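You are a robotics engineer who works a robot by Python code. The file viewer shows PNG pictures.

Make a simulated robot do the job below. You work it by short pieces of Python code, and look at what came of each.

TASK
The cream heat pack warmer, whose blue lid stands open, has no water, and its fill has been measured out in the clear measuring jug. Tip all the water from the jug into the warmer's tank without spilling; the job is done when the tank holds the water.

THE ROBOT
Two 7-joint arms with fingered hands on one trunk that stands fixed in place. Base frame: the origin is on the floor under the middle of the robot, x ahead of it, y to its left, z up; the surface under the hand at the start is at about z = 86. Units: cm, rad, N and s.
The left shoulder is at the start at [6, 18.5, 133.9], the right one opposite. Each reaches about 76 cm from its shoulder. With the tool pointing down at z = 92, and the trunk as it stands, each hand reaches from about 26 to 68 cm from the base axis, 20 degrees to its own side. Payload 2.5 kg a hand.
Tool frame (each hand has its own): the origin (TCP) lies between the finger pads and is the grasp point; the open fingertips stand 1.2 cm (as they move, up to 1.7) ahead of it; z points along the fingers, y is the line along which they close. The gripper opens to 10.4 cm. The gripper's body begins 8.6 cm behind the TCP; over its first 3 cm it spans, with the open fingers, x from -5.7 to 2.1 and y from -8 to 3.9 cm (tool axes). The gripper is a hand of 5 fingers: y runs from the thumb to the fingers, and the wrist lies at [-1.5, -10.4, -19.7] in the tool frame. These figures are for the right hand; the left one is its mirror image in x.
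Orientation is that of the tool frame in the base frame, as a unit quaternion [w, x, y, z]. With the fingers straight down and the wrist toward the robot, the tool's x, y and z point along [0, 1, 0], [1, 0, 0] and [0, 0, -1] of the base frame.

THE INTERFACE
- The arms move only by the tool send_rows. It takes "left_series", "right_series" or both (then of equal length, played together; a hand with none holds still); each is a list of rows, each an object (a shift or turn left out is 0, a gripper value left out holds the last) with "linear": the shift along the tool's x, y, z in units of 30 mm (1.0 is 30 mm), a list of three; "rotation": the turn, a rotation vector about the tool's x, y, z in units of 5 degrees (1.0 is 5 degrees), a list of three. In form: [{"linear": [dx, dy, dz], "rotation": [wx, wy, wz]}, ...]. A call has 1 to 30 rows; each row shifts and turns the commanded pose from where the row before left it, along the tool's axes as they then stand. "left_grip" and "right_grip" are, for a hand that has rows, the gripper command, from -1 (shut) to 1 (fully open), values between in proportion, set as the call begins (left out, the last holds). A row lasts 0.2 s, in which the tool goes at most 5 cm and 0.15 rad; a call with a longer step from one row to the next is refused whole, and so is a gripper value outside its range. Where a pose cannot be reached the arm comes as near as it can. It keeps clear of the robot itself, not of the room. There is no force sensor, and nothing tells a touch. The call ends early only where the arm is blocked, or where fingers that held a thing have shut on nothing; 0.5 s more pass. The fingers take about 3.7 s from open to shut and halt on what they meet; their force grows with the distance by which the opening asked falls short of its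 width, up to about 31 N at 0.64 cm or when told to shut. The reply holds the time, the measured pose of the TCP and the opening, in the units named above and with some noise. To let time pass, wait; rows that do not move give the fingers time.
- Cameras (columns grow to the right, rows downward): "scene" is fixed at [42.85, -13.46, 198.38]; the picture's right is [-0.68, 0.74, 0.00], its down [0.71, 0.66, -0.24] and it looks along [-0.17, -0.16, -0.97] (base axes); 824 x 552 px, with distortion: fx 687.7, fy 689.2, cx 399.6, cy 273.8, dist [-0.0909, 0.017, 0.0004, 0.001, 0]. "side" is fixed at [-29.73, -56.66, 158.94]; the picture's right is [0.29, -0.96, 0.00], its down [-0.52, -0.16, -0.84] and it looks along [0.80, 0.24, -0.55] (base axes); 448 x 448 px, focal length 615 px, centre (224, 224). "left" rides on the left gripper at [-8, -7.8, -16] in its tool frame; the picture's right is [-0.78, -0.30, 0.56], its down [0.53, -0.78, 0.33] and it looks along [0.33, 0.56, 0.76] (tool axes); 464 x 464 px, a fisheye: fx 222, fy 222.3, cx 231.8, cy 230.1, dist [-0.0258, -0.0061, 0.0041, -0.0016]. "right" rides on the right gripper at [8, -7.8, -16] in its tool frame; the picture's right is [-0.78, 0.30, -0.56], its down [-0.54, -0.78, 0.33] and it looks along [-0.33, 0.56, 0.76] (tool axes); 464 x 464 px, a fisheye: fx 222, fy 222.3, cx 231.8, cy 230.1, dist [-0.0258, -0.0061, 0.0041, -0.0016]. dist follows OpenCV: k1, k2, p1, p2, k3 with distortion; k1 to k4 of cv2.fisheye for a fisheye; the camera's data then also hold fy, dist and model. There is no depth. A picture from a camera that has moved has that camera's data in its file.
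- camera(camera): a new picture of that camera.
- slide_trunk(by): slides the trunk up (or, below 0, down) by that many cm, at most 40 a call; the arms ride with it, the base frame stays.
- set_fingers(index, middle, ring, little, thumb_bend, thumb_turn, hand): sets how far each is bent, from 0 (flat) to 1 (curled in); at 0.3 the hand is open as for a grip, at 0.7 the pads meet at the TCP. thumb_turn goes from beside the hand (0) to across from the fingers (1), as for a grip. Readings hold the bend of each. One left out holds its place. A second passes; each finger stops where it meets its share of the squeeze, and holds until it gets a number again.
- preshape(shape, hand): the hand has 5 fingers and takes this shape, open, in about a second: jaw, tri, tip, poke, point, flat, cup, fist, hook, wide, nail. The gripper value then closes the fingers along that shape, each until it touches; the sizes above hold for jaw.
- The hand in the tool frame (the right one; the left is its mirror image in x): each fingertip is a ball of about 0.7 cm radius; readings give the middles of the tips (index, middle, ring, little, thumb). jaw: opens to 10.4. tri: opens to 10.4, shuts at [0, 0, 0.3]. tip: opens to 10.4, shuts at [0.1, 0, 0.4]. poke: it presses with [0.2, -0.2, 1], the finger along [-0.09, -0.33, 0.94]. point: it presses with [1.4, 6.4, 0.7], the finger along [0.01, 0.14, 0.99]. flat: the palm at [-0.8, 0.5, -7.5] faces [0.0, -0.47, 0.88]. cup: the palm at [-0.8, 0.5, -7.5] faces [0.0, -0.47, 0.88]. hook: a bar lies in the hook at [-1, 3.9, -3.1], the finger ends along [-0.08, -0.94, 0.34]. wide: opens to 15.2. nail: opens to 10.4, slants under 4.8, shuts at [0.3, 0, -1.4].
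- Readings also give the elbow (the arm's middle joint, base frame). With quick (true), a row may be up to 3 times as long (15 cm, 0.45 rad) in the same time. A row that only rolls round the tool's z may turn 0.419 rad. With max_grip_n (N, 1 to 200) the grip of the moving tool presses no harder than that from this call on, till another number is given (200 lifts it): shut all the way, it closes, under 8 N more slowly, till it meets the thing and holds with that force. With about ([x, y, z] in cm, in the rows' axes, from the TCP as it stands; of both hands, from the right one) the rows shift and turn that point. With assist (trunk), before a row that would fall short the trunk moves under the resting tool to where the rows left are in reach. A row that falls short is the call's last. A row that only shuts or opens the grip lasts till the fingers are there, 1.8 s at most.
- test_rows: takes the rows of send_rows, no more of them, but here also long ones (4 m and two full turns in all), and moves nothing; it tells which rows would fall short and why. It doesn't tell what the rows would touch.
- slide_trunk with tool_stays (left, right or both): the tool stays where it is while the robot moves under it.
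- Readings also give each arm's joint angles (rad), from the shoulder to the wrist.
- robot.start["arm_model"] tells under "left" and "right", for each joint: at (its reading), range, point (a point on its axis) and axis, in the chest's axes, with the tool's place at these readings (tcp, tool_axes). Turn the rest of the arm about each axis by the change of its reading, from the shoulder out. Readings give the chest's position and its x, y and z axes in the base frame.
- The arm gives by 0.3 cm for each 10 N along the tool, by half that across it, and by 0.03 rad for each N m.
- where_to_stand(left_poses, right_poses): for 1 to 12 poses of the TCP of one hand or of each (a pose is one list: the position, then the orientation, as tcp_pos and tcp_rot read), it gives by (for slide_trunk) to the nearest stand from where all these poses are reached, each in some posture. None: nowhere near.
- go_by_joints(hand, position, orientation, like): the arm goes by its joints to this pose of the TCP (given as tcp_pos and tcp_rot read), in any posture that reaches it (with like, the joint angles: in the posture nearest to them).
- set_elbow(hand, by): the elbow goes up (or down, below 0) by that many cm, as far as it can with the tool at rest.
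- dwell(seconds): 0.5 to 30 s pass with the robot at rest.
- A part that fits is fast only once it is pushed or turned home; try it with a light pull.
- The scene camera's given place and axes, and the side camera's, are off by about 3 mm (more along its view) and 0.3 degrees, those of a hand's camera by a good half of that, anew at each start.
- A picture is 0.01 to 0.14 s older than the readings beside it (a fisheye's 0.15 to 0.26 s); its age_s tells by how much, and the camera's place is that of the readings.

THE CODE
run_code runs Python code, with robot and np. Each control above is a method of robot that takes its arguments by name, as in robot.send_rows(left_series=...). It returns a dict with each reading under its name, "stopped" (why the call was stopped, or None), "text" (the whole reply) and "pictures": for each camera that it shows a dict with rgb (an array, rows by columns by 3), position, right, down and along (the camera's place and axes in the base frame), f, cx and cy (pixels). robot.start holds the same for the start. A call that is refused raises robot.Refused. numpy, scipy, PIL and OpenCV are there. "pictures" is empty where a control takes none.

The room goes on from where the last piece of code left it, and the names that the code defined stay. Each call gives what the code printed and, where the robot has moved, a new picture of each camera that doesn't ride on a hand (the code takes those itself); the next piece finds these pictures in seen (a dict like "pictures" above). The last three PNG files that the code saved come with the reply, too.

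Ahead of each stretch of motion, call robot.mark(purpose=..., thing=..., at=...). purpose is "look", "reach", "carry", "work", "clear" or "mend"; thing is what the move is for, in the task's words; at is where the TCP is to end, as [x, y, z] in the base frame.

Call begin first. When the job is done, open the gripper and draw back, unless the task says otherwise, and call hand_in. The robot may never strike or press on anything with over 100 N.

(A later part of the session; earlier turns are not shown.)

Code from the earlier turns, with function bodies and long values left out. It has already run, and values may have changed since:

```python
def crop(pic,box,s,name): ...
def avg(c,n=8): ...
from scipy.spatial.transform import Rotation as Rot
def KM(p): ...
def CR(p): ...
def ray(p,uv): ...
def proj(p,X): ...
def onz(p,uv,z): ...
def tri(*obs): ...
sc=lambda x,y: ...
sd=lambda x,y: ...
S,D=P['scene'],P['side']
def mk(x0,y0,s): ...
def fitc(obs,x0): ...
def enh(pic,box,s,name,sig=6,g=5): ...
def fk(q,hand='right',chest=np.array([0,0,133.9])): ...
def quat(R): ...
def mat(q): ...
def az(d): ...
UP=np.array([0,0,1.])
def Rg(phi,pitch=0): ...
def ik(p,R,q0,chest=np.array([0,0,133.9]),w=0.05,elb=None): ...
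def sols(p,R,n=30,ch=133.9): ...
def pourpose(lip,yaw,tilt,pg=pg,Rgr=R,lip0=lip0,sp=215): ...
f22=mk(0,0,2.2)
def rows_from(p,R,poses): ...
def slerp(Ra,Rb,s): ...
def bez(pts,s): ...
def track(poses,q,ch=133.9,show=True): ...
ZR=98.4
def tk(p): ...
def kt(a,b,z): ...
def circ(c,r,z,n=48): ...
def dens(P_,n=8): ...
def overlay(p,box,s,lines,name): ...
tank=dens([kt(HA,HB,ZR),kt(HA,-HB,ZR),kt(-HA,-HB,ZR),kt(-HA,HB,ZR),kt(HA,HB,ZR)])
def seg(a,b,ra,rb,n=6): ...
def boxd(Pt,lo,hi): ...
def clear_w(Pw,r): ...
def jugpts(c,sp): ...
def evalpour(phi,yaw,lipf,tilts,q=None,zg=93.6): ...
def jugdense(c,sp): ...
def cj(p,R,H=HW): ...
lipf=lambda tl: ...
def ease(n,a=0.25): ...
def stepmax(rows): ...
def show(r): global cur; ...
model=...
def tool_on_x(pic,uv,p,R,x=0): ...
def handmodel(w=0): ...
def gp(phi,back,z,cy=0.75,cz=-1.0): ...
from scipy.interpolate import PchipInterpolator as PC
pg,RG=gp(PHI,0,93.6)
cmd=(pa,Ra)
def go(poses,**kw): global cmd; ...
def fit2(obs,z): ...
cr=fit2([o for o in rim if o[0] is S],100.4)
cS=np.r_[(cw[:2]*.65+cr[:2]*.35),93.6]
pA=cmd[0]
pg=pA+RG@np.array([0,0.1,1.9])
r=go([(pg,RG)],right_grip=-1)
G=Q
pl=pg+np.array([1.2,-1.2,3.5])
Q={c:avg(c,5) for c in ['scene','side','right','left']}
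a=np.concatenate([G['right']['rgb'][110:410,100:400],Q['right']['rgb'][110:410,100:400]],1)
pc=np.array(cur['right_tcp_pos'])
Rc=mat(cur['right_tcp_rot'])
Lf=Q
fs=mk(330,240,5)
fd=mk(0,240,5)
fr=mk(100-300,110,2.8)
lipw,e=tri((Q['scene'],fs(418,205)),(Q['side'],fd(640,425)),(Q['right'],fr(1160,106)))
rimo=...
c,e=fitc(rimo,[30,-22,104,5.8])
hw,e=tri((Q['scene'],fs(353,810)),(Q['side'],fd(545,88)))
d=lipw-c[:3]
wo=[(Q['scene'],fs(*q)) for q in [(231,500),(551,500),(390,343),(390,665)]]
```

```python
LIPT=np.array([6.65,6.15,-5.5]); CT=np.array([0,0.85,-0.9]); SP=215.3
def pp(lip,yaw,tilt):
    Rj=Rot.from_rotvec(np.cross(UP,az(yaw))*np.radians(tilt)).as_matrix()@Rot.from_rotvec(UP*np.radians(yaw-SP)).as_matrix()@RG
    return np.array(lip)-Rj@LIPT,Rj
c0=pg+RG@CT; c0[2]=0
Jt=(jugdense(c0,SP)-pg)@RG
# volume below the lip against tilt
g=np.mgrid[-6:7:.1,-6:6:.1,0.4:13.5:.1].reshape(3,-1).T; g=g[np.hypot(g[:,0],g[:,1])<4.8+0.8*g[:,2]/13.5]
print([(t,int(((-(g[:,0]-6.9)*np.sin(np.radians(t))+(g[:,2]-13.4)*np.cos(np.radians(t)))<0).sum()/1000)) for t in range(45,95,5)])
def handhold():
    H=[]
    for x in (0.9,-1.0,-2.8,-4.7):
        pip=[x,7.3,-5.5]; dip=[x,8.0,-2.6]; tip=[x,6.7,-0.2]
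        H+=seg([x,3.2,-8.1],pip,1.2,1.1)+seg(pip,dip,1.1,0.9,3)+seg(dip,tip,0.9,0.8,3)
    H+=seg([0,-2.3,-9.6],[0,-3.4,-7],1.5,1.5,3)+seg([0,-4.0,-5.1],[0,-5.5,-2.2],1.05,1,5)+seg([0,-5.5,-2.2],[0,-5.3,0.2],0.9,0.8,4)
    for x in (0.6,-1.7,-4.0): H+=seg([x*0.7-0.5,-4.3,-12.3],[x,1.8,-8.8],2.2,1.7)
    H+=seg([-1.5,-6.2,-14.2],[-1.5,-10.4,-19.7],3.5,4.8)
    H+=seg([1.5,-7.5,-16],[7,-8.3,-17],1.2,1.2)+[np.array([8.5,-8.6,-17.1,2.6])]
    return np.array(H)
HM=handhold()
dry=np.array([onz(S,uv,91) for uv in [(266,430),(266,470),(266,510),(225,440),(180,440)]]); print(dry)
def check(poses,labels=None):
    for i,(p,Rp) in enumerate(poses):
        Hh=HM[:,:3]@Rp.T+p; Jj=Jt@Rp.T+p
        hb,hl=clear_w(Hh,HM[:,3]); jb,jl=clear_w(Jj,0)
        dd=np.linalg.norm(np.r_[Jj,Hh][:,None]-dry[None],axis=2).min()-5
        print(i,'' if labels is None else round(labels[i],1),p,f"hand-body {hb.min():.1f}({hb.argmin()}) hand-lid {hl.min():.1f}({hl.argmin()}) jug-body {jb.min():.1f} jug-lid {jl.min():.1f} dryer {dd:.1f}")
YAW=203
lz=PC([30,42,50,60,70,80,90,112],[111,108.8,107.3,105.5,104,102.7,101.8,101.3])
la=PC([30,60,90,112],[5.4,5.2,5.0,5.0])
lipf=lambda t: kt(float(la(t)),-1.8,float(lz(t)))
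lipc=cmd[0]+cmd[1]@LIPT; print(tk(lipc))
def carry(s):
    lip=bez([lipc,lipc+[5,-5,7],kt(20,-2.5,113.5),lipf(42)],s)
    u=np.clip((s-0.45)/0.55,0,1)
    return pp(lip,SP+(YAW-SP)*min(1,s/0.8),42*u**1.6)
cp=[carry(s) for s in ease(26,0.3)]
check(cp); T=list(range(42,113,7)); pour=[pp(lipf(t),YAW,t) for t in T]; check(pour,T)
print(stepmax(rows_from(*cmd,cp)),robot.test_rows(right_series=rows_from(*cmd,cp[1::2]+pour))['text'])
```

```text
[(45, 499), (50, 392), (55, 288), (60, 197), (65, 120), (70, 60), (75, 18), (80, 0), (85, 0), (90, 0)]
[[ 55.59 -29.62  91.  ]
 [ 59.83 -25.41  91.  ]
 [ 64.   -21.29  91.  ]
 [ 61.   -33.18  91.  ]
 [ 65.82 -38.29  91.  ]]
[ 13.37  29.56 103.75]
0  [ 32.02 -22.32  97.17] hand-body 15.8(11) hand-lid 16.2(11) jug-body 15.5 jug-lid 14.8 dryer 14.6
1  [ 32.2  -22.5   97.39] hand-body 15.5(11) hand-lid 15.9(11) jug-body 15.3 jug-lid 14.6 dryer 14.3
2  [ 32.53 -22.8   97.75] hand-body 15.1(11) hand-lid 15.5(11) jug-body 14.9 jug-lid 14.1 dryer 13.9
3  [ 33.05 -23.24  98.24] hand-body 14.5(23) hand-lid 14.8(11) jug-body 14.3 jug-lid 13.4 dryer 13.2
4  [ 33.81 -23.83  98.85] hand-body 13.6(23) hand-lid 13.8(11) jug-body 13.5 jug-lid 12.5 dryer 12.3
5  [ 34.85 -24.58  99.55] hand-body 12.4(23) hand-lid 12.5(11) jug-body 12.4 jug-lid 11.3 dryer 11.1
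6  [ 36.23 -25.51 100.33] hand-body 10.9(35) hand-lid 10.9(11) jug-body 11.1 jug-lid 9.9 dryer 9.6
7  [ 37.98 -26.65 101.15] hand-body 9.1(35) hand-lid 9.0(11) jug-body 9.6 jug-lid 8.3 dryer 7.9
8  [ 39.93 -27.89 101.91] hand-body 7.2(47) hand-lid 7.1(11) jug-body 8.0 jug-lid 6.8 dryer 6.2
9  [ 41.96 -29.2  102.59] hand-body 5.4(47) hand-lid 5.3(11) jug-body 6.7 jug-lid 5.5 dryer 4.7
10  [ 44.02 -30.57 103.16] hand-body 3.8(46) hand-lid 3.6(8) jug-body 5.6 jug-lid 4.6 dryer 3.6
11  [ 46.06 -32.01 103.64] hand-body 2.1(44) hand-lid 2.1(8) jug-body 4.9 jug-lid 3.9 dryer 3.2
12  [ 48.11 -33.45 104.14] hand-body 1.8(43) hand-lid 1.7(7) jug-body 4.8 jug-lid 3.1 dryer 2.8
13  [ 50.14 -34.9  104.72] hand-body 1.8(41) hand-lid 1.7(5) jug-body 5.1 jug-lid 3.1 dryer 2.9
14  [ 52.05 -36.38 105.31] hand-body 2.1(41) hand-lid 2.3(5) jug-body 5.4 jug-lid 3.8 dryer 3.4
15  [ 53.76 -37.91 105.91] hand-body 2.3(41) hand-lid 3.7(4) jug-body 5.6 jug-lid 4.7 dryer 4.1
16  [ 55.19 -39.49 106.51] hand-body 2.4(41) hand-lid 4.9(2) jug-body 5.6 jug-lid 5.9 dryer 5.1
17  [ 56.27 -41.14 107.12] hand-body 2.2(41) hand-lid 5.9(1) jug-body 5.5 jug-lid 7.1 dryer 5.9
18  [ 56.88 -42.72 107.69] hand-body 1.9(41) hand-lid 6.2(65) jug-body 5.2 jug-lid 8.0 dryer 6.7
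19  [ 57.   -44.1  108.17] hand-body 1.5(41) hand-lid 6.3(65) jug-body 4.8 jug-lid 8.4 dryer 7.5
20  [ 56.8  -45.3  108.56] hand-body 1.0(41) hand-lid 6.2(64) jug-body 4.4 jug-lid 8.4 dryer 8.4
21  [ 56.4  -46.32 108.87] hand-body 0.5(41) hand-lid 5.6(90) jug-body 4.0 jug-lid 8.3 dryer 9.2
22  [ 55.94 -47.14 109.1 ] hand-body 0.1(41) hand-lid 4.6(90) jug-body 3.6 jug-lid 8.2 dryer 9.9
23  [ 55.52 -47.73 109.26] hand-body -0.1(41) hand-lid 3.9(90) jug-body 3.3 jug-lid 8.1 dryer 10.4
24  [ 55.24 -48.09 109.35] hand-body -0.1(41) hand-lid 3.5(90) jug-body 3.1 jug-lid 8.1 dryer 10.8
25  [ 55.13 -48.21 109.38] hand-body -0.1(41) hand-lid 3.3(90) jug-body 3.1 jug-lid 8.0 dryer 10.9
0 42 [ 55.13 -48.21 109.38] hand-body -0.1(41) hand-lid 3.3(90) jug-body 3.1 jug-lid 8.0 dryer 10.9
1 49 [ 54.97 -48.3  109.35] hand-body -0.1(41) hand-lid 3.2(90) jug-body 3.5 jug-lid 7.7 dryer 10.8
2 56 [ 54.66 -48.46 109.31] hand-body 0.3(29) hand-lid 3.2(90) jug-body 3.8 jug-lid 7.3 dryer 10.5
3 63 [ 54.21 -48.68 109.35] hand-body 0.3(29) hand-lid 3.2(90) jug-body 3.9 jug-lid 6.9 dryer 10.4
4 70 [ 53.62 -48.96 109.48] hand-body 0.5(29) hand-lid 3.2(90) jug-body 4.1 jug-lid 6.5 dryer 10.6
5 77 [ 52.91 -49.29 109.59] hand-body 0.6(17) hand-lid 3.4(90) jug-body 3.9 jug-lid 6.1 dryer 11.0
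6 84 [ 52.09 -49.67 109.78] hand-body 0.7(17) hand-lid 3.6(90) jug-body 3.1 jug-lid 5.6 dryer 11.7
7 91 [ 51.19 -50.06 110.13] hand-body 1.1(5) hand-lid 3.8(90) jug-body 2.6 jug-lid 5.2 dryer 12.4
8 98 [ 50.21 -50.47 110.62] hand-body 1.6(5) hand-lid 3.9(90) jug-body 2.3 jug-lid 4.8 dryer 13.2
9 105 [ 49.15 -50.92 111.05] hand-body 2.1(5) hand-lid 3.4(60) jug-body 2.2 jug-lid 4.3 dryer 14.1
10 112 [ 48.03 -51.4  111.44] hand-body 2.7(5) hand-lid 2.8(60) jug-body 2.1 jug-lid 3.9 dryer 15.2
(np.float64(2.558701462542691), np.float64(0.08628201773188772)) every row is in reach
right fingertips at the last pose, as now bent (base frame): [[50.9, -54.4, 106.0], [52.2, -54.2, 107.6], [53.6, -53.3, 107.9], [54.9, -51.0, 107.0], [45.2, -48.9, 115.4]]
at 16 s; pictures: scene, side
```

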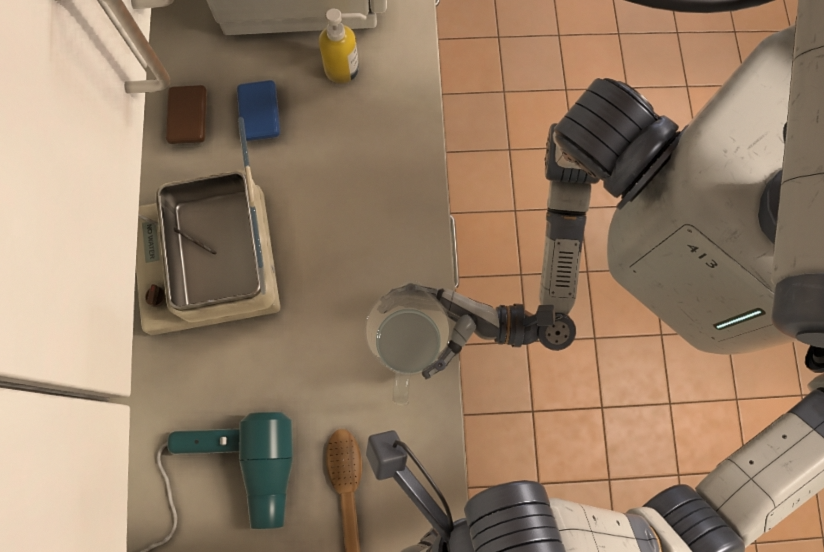

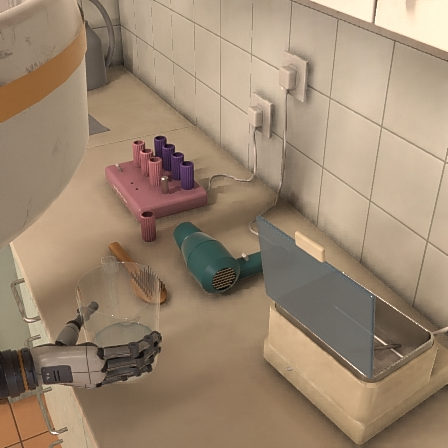

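```python
lz=PC([30,40,50,60,70,80,90,112],[112.2,110.6,108.8,106.9,105.2,103.8,102.7,101.6])
def carry(s):
    lip=bez([lipc,lipc+[6.5,-3.5,10],kt(23,-2.5,115.5),lipf(40)],s)
    u=np.clip((s-0.45)/0.55,0,1)
    return pp(lip,SP+(YAW-SP)*min(1,s/0.8),40*u**1.6)
cp=[carry(s) for s in ease(26,0.3)]
def minclear(poses):
    m=[]
    for p,Rp in poses:
        Hh=HM[:,:3]@Rp.T+p; Jj=Jt@Rp.T+p
        m.append([*[x.min() for x in clear_w(Hh,HM[:,3])],*[x.min() for x in clear_w(Jj,0)],np.linalg.norm(np.r_[Jj,Hh][:,None]-dry[None],axis=2).min()-5])
    return np.min(m,0)
mc=minclear(cp); print(mc,minclear([pp(lipf(t),YAW,t) for t in range(40,113,4)]))
assert mc[0]>1.2 and mc[1]>2.8
robot.mark(purpose="carry",thing="clear measuring jug",at=[float(v) for v in cp[-1][0]])
go(cp)
Q={c:avg(c,5) for c in ['scene','side','right','left']}
pc=np.array(cur['right_tcp_pos']); Rc=mat(cur['right_tcp_rot']); lw=pc+Rc@LIPT
drop=dens([lw,[lw[0],lw[1],ZR]])
overlay(Q['right'],(0,0,464,464),2.2,[tank,drop],'a.png')
overlay(Q['scene'],(110,160,350,420),4,[drop],'b.png')
overlay(Q['side'],(170,110,448,400),3.4,[drop],'c.png')
```

```text
[1.44 3.3  3.86 4.94 3.94] [ 1.14  2.82  2.43  3.92 11.33]
None {'t': 21.8, 'right_tcp_pos': [55.23, -48.04, 110.81], 'right_tcp_rot': [0.007, 0.453, -0.293, 0.842], 'right_gripper_width': 10.44, 'right_shape': 'wide', 'right_bend': [0.25, 0.28, 0.28, 0.22, 0.38, 0.97], 'right_fingertips': [[0.57, 6.97, -0.81], [-1.13, 6.24, 0.29], [-2.79, 6.28, -0.28], [-4.32, 6.3, -2.29], [0.19, -5.46, 0.22]], 'right_joint angles': [0.428, 0.342, -0.152, 1.037, 1.833, 1.079, 0.857], 'right_elbow': [18.49, -27.08, 111.46], "right joints allow a turn about the tool's z of": [2.967, -0.524], 'chest position': [0.02, 0.07, 133.92]}
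err [0.07 0.15 0.  ] [0.01 0.09 0.23]
at 22 s; pictures: scene, side, a.png, b.png, c.png
```

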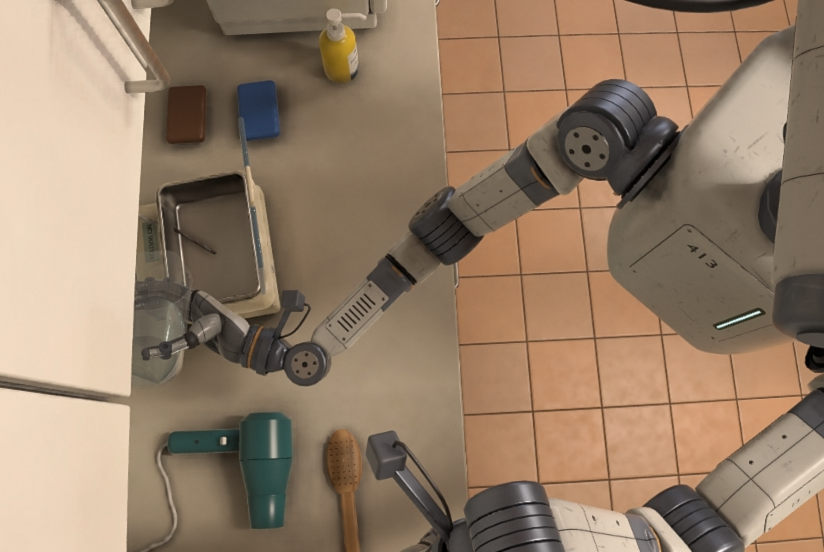

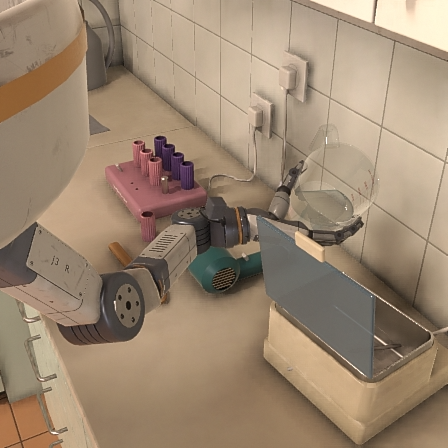

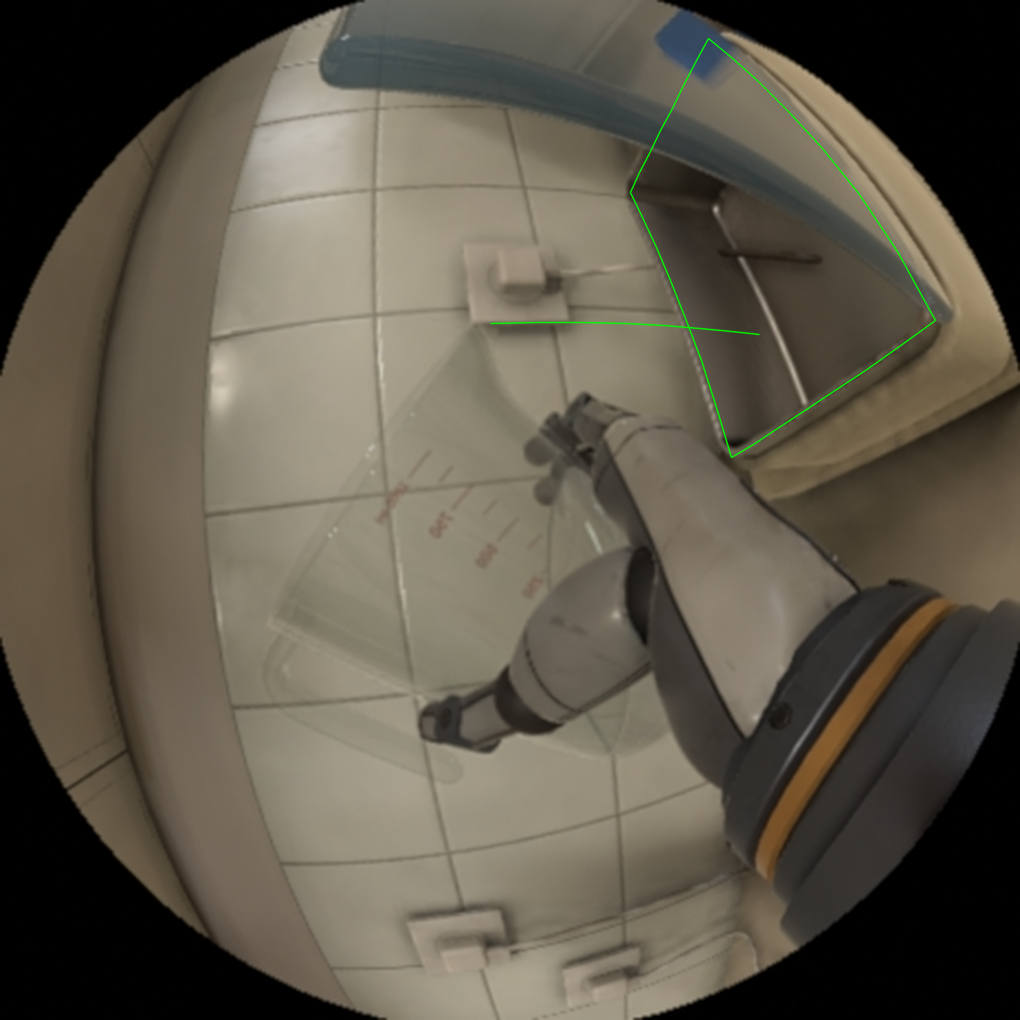

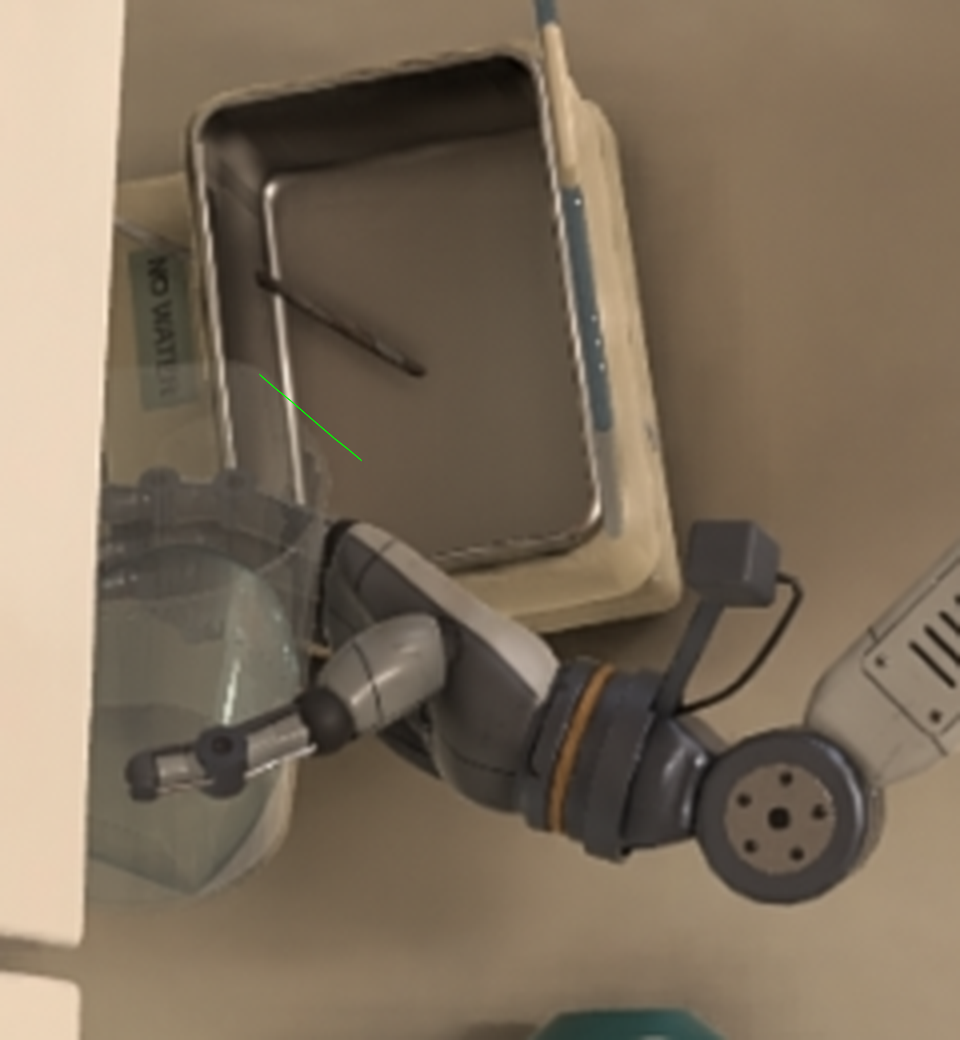

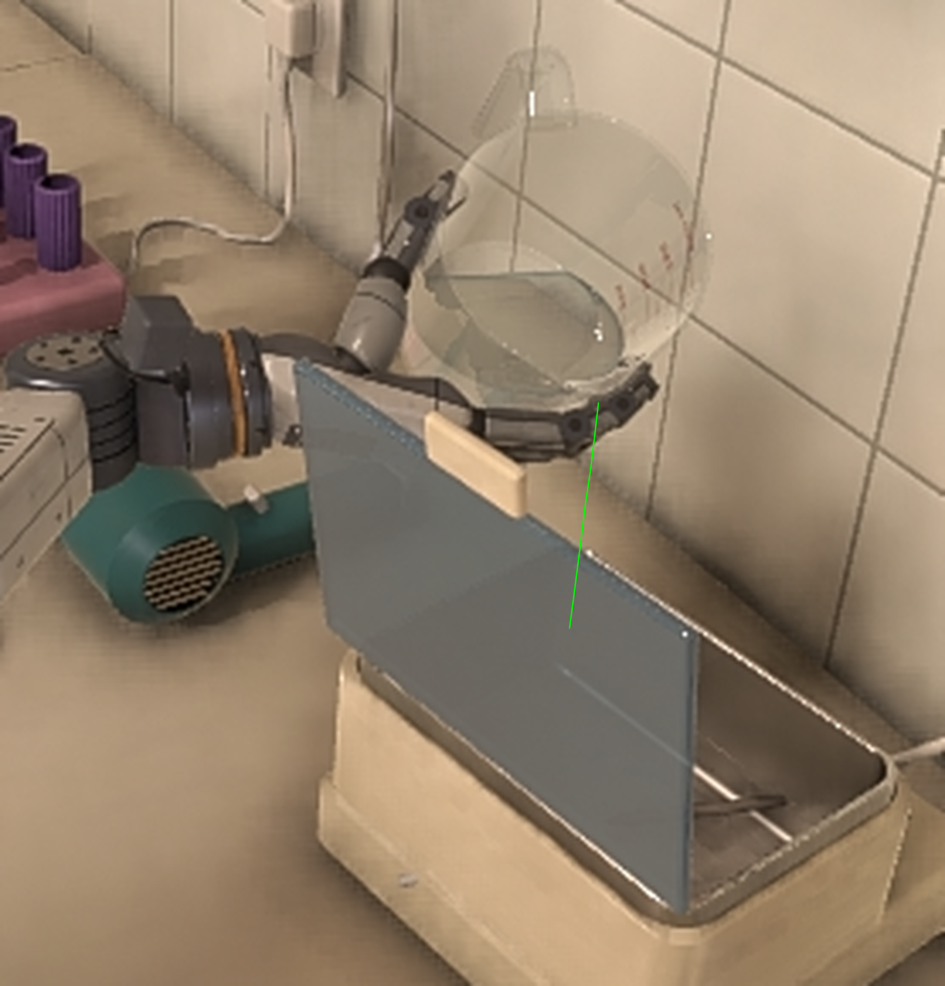

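```python
lw2,e=tri((Q['scene'],mk(110,160,4)(245,365)),(Q['side'],mk(170,110,3.4)(602,392)),(Q['right'],f22(476,325))); print(tk(lw2),e,Rc.T@(lw2-pc))
assert tk(lw2)[0]<6.3 and abs(tk(lw2)[1])<3
inc=np.array([1,2,2.8,2.8,2.6,2.2]+[1.7]*15+[2.2,2.8,3.5,4,4,4,3.5,2.5,1.2]); T=40+np.cumsum(inc); print(len(T),T[-1])
la=PC([30,40,58,90,112],[5.4,float(la(40)),4.7,4.7,4.9])
lipf=lambda t: kt(float(la(t)),-1.8,float(lz(t)))
pour=[pp(lipf(t),YAW,t) for t in T]; mc=minclear(pour); print(mc)
assert mc[0]>1 and mc[1]>2
robot.mark(purpose="work",thing="water from the jug into the warmer's tank",at=[float(v) for v in pour[-1][0]])
go(pour)
Q={c:avg(c,3) for c in ['right','scene','side']}
overlay(Q['right'],(0,0,464,464),2.2,[],'a.png')
overlay(Q['scene'],(110,160,350,420),4,[],'b.png')
overlay(Q['side'],(170,150,448,440),3.4,[],'c.png')
```

```text
[  5.38  -2.   111.12] [0.14, 0.11, 0.05] [ 7.02  6.04 -5.12]
30 106.60000000000001
[ 0.97  2.63  2.54  4.3  11.65]
Traceback (most recent call last):
  File "code24", line 8, in <module>
    assert mc[0]>1 and mc[1]>2
           ^^^^^^^^^^^^^^^^^^^
AssertionError
at 22 s; pictures: none, as the robot has not moved
```

```python
lz=PC([30,40,50,60,70,80,90,112],[112.2,110.6,109.0,107.1,105.4,104.0,102.9,101.7])
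pour=[pp(lipf(t),YAW,t) for t in T]; mc=minclear(pour); print(mc)
assert mc[0]>1 and mc[1]>2
robot.mark(purpose="work",thing="water from the jug into the warmer's tank",at=[float(v) for v in pour[-1][0]])
go(pour)
Q={c:avg(c,3) for c in ['right','scene','side']}
overlay(Q['right'],(0,0,464,464),2.2,[],'a.png')
overlay(Q['scene'],(110,160,350,420),4,[],'b.png')
overlay(Q['side'],(170,150,448,440),3.4,[],'c.png')
```

```text
[ 1.16  2.6   2.68  4.32 11.79]
None {'t': 28.2, 'right_tcp_pos': [48.84, -51.02, 111.7], 'right_tcp_rot': [-0.239, -0.044, -0.433, 0.868], 'right_gripper_width': 10.43, 'right_shape': 'wide', 'right_bend': [0.25, 0.28, 0.28, 0.22, 0.38, 0.97], 'right_fingertips': [[0.57, 6.97, -0.81], [-0.99, 6.12, 0.28], [-2.79, 6.32, -0.22], [-4.3, 6.3, -2.34], [0.1, -5.48, 0.24]], 'right_joint angles': [0.363, 0.319, -0.042, 1.154, 1.798, 1.096, 1.941], 'right_elbow': [17.11, -27.1, 110.96], "right joints allow a turn about the tool's z of": [0.698, -0.698], 'chest position': [0.0, 0.09, 133.85]}
err [0.04 0.14 0.04] [0.24 0.25 0.23]
at 29 s; pictures: scene, side, a.png, b.png, c.png
```

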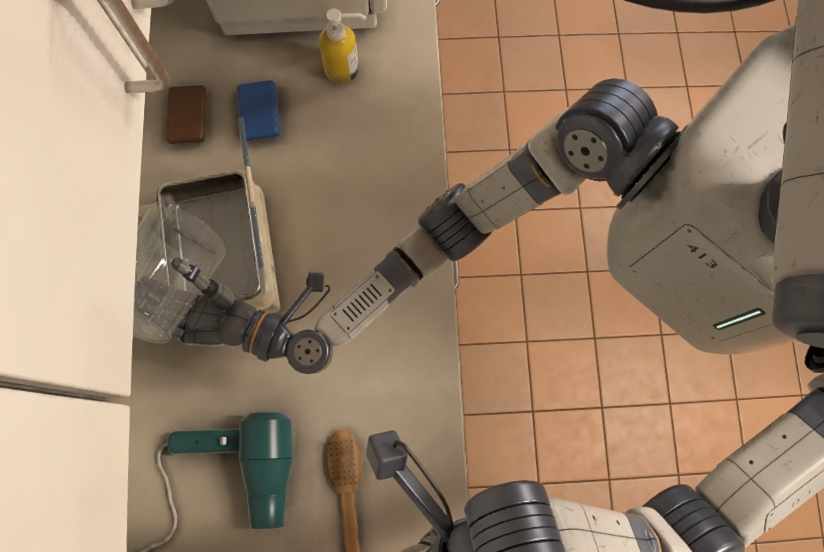

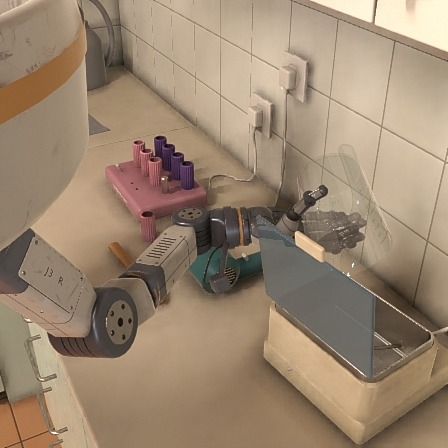

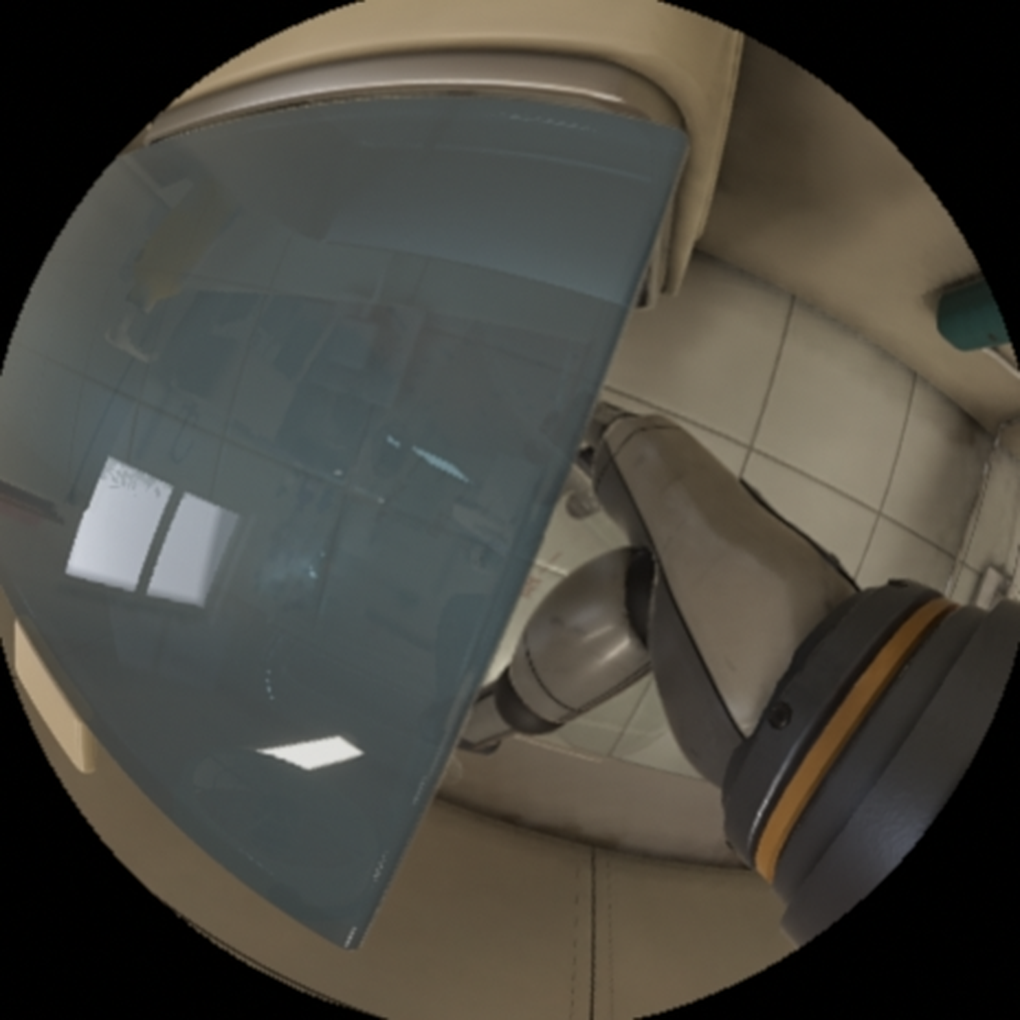

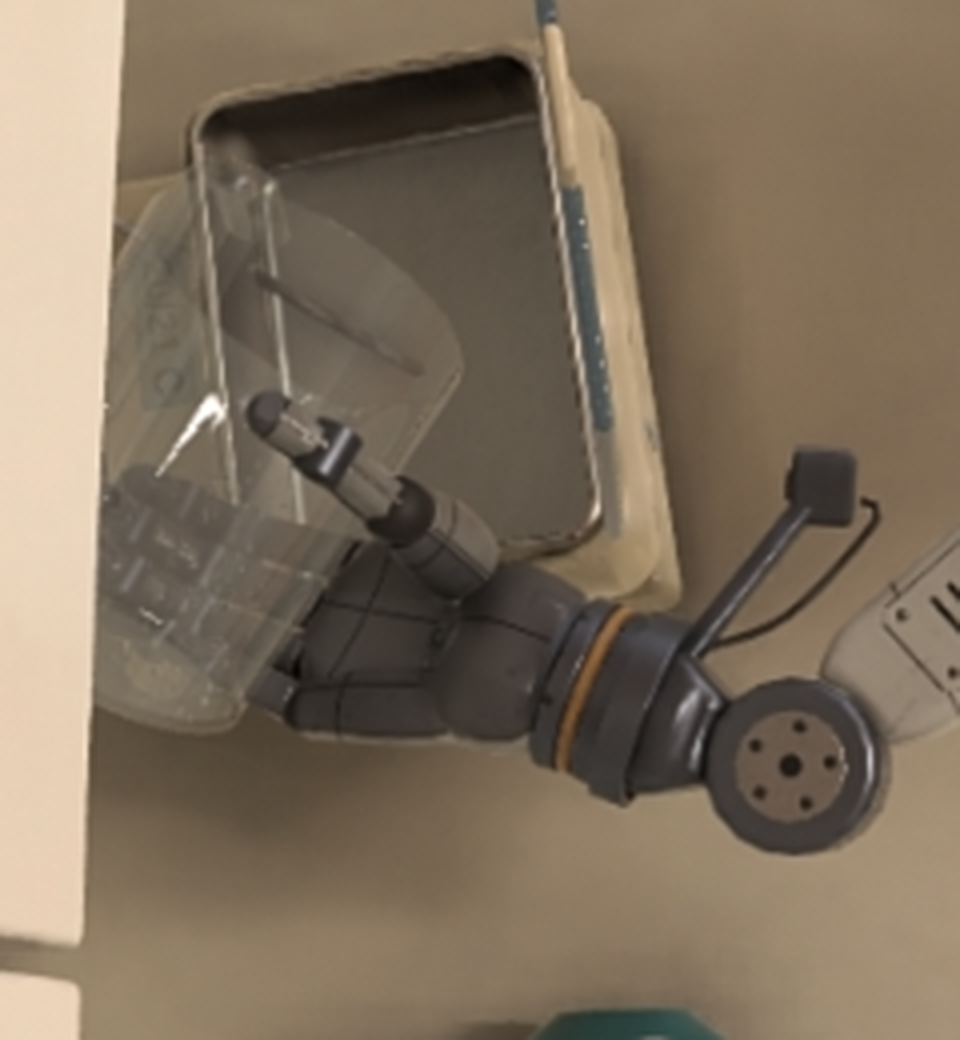

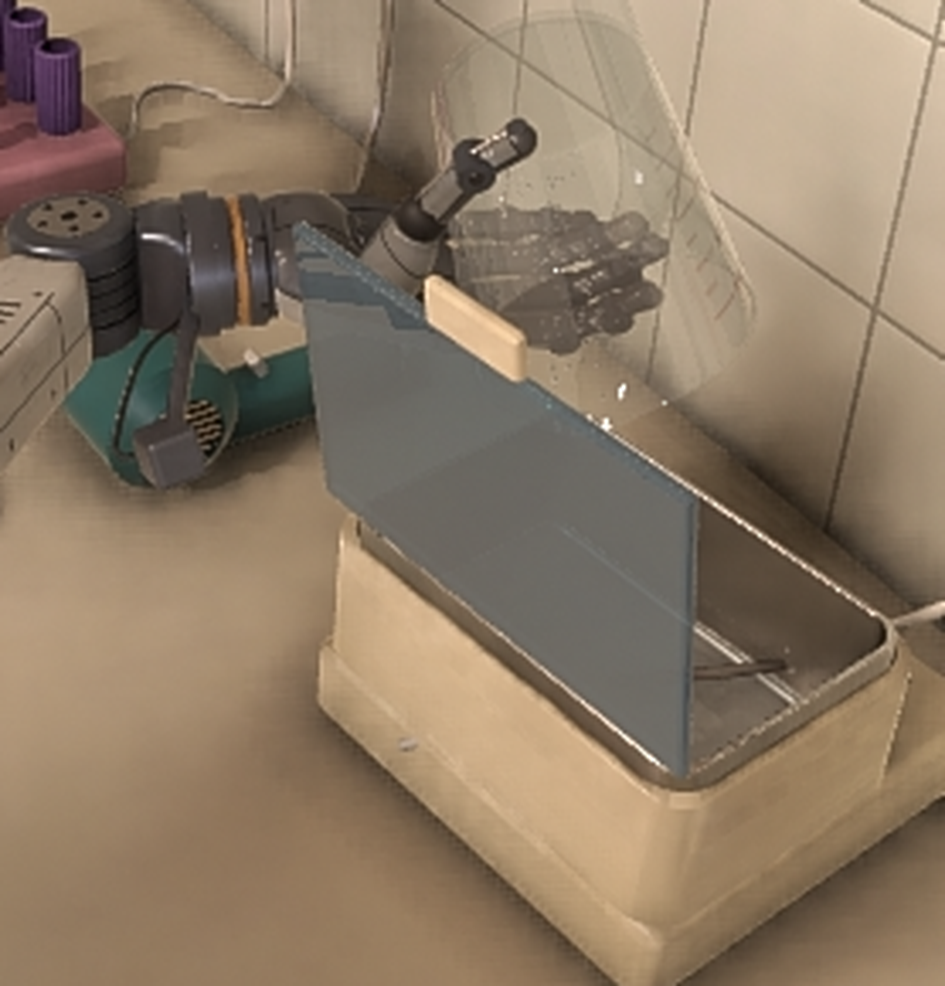

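```python
r=robot.dwell(seconds=1.0)
def back(s):
    k=0.42
    if s<k:
        t=T[-1]+(40-T[-1])*s/k; return pp(lipf(t)+UP*0.8*np.sin(np.pi*s)**2,YAW,t)
    p,R=carry(1-(s-k)/(1-k)); return p+UP*0.8*np.sin(np.pi*s)**2,R
bp=[back(min(s,1)) for s in ease(30,0.15)]; mc=minclear(bp); print(mc,stepmax(rows_from(*cmd,bp)))
assert mc[0]>1 and mc[1]>2
robot.mark(purpose="carry",thing="clear measuring jug",at=[float(v) for v in pg])
go(bp)
Q={c:avg(c,4) for c in ['right','scene','side']}
a=np.concatenate([G['right']['rgb'][110:410,100:400],Q['right']['rgb'][110:410,100:400]],1); crop(a,(0,0,600,300),2.8,'a.png')
overlay(Q['scene'],(110,150,510,420),3,[],'b.png')
a=np.concatenate([Lf['side']['rgb'][240:438,0:198],Q['side']['rgb'][240:438,0:198]],1); crop(a,(0,0,396,198),4,'c.png')
```

```text
[1.66 2.54 2.7  4.37 4.4 ] (np.float64(3.1984297350905724), np.float64(0.13143024587486643))
None {'t': 36.9, 'right_tcp_pos': [31.7, -22.21, 97.06], 'right_tcp_rot': [0.085, 0.7, -0.088, 0.704], 'right_gripper_width': 10.48, 'right_shape': 'wide', 'right_bend': [0.25, 0.29, 0.28, 0.22, 0.38, 0.97], 'right_fingertips': [[0.63, 7.0, -0.84], [-1.02, 6.16, 0.26], [-2.79, 6.32, -0.22], [-4.3, 6.3, -2.34], [0.2, -5.64, 0.22]], 'right_joint angles': [-0.344, 0.204, -0.689, 1.531, 1.524, 1.627, 0.438], 'right_elbow': [-1.5, -22.77, 108.22], "right joints allow a turn about the tool's z of": [4.189, -4.363], 'chest position': [0.0, 0.1, 133.87]}
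err [-0.26  0.05 -0.04] [ 0.2  -0.35 -0.05]
at 37 s; pictures: scene, side, a.png, b.png, c.png
```

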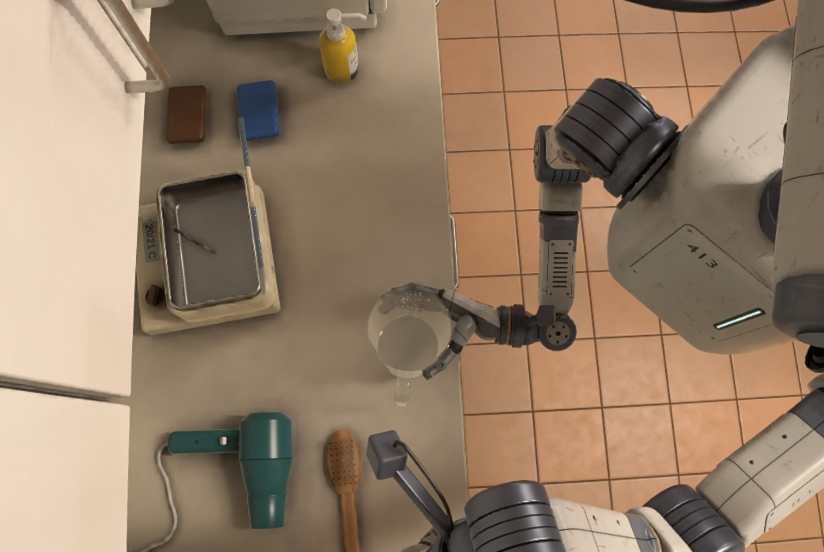

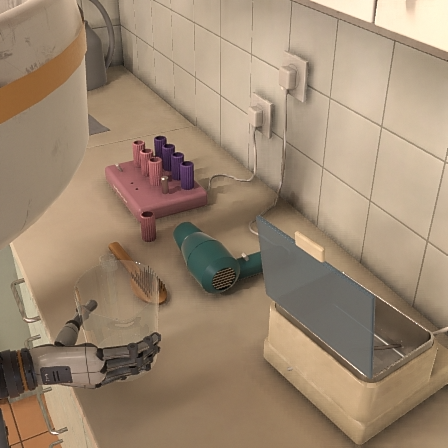

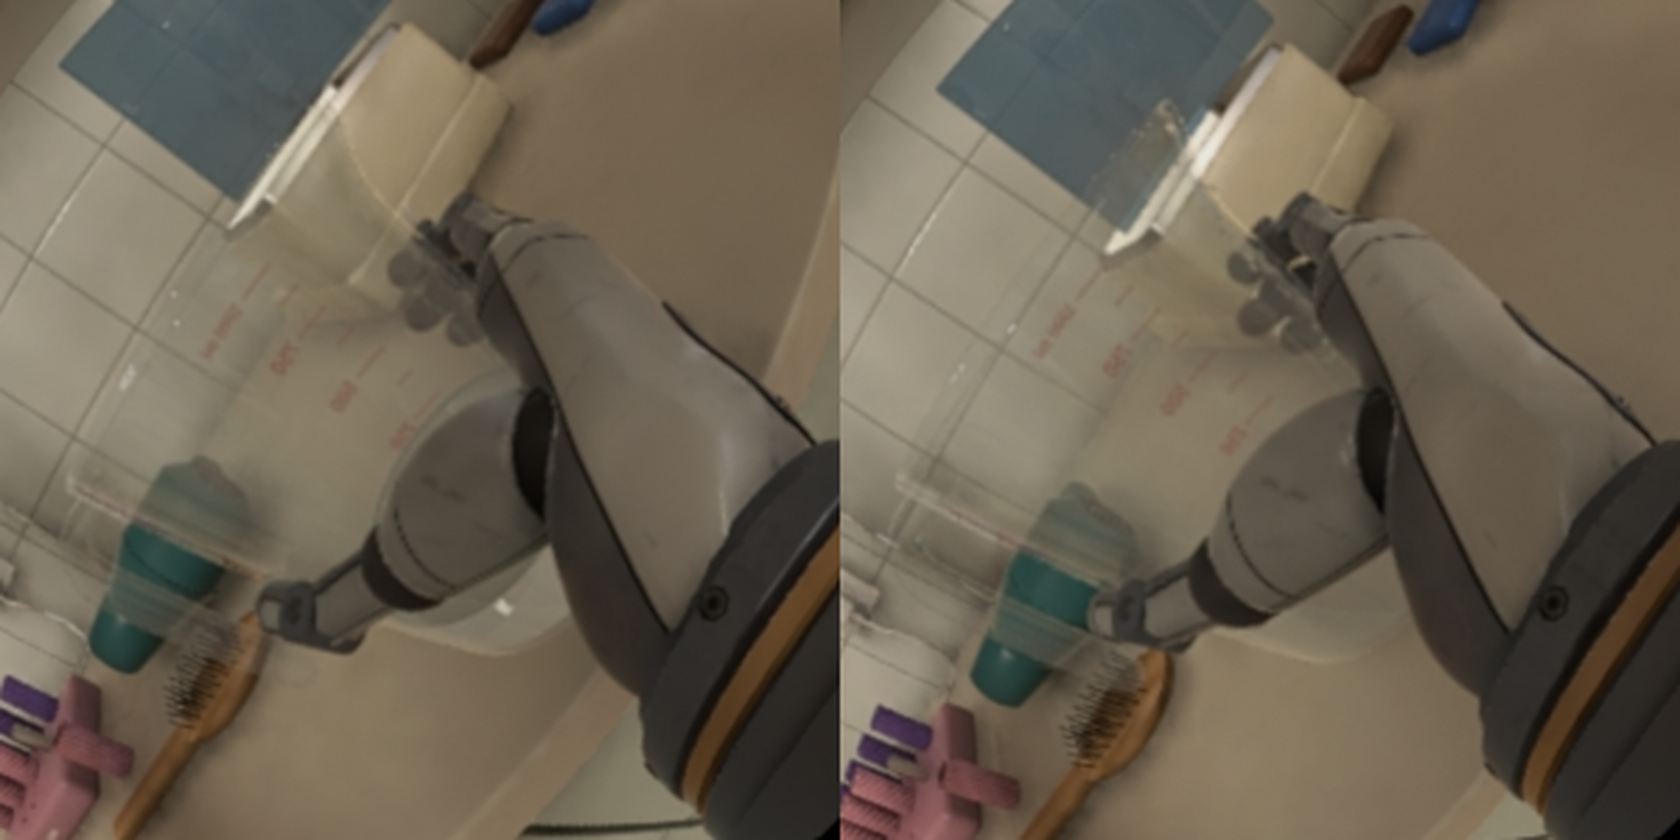

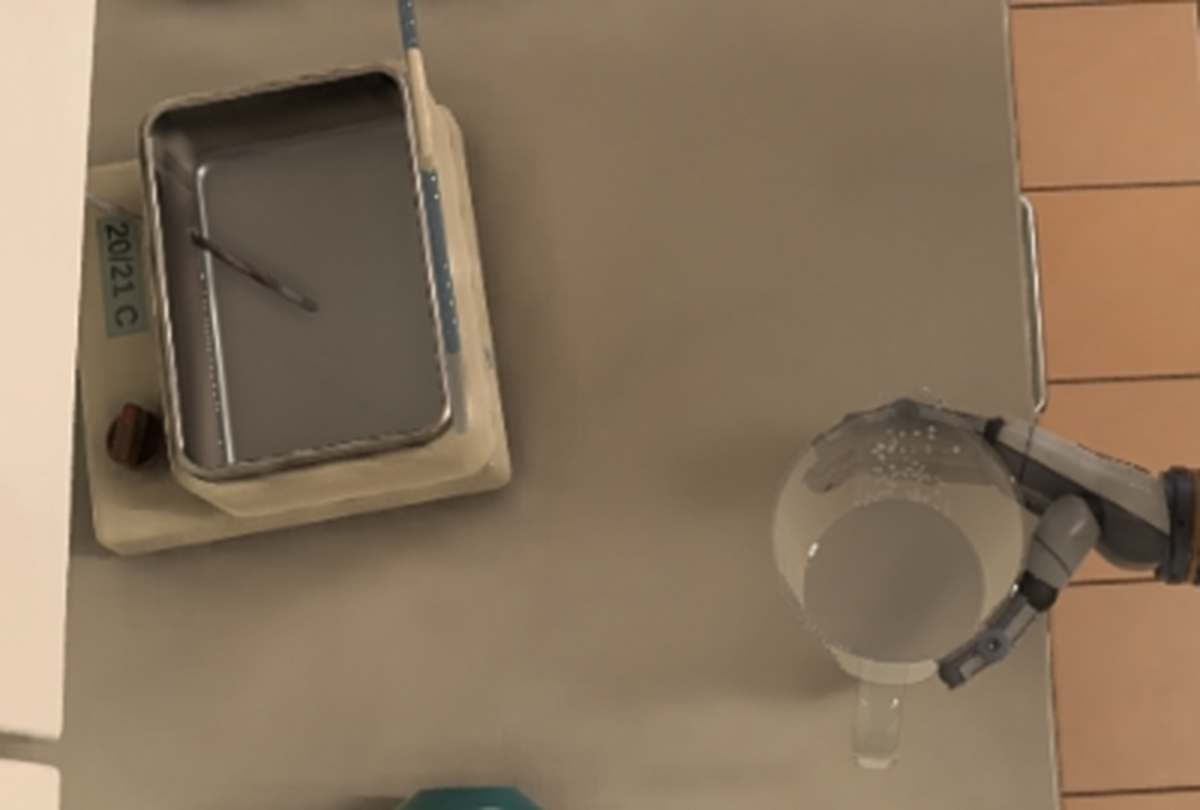

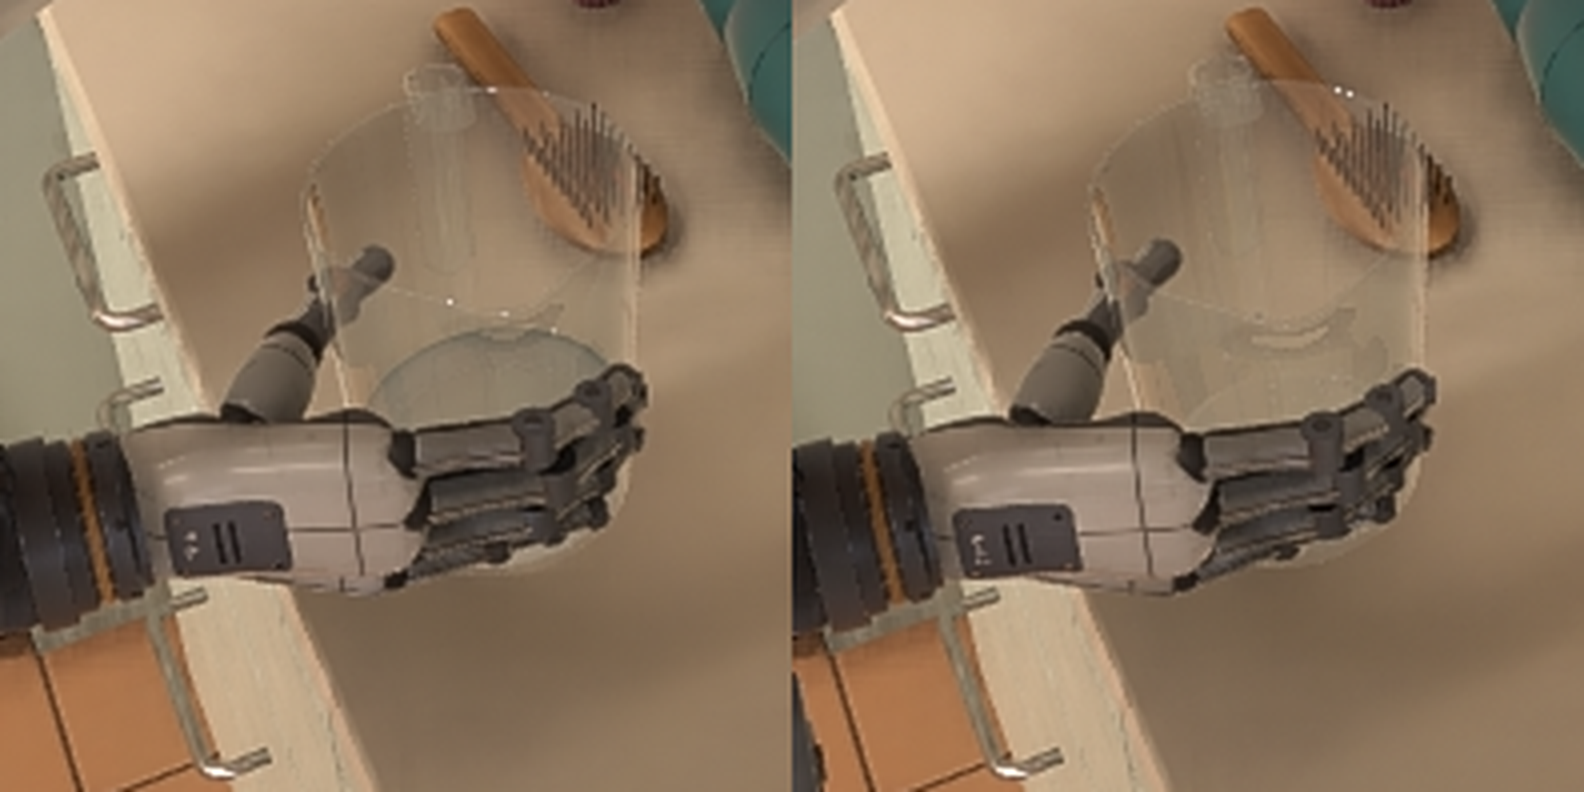

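```python
Rk=Rot.from_rotvec(np.cross(UP,az(SP))*np.radians(-3)).as_matrix()
cc=pg+RG@CT; Rd=Rk@RG; pd=cc-Rd@CT+[0.1,-0.1,-0.05]
pA,RA=cmd
go([(bez([pA,pd+[0,0,2.2],pd],s),slerp(RA,Rd,min(1,s*1.3))) for s in ease(8,0.4)])
robot.mark(purpose="clear",thing="clear measuring jug",at=[26.3,-21.6,110])
go([(pd,Rd)],right_grip=1)
Q={c:avg(c,4) for c in ['right','scene','side']}
overlay(Q['right'],(100,110,400,410),3.3,model,'a.png')
overlay(Q['scene'],(350,240,560,420),5,[circ(cr,5.74,100.4)],'b.png')
overlay(Q['side'],(0,250,198,448),5,[],'c.png')
```

```text
None {'t': 38.9, 'right_tcp_pos': [30.71, -21.09, 93.62], 'right_tcp_rot': [0.099, 0.715, -0.073, 0.688], 'right_gripper_width': 10.49, 'right_shape': 'wide', 'right_bend': [0.25, 0.29, 0.28, 0.22, 0.38, 0.97], 'right_fingertips': [[0.65, 6.98, -0.78], [-1.02, 6.16, 0.26], [-2.79, 6.32, -0.22], [-4.18, 6.28, -2.3], [0.2, -5.64, 0.22]], 'right_joint angles': [-0.316, 0.14, -0.7, 1.333, 1.503, 1.644, 0.513], 'right_elbow': [-1.19, -21.18, 107.81], "right joints allow a turn about the tool's z of": [4.189, -4.189], 'chest position': [0.0, 0.09, 133.87]}
err [-0.15  0.07  0.13] [-0.09 -0.02  0.02]
None {'t': 40.3, 'right_tcp_pos': [30.7, -21.09, 93.65], 'right_tcp_rot': [0.099, 0.715, -0.073, 0.688], 'right_gripper_width': 15.14, 'right_shape': 'wide', 'right_bend': [0.15, 0.16, 0.13, 0.0, 0.0, 1.0], 'right_fingertips': [[0.61, 8.19, -1.49], [-1.1, 8.35, -1.25], [-2.74, 8.3, -1.64], [-4.68, 7.86, -3.78], [-0.03, -8.35, -1.6]], 'right_joint angles': [-0.316, 0.14, -0.7, 1.337, 1.503, 1.644, 0.511], 'right_elbow': [-1.19, -21.18, 107.81], "right joints allow a turn about the tool's z of": [4.189, -4.189], 'chest position': [-0.01, 0.1, 133.87]}
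err [-0.16  0.07  0.16] [-0.09 -0.02  0.02]
at 40 s; pictures: scene, side, a.png, b.png, c.png
```

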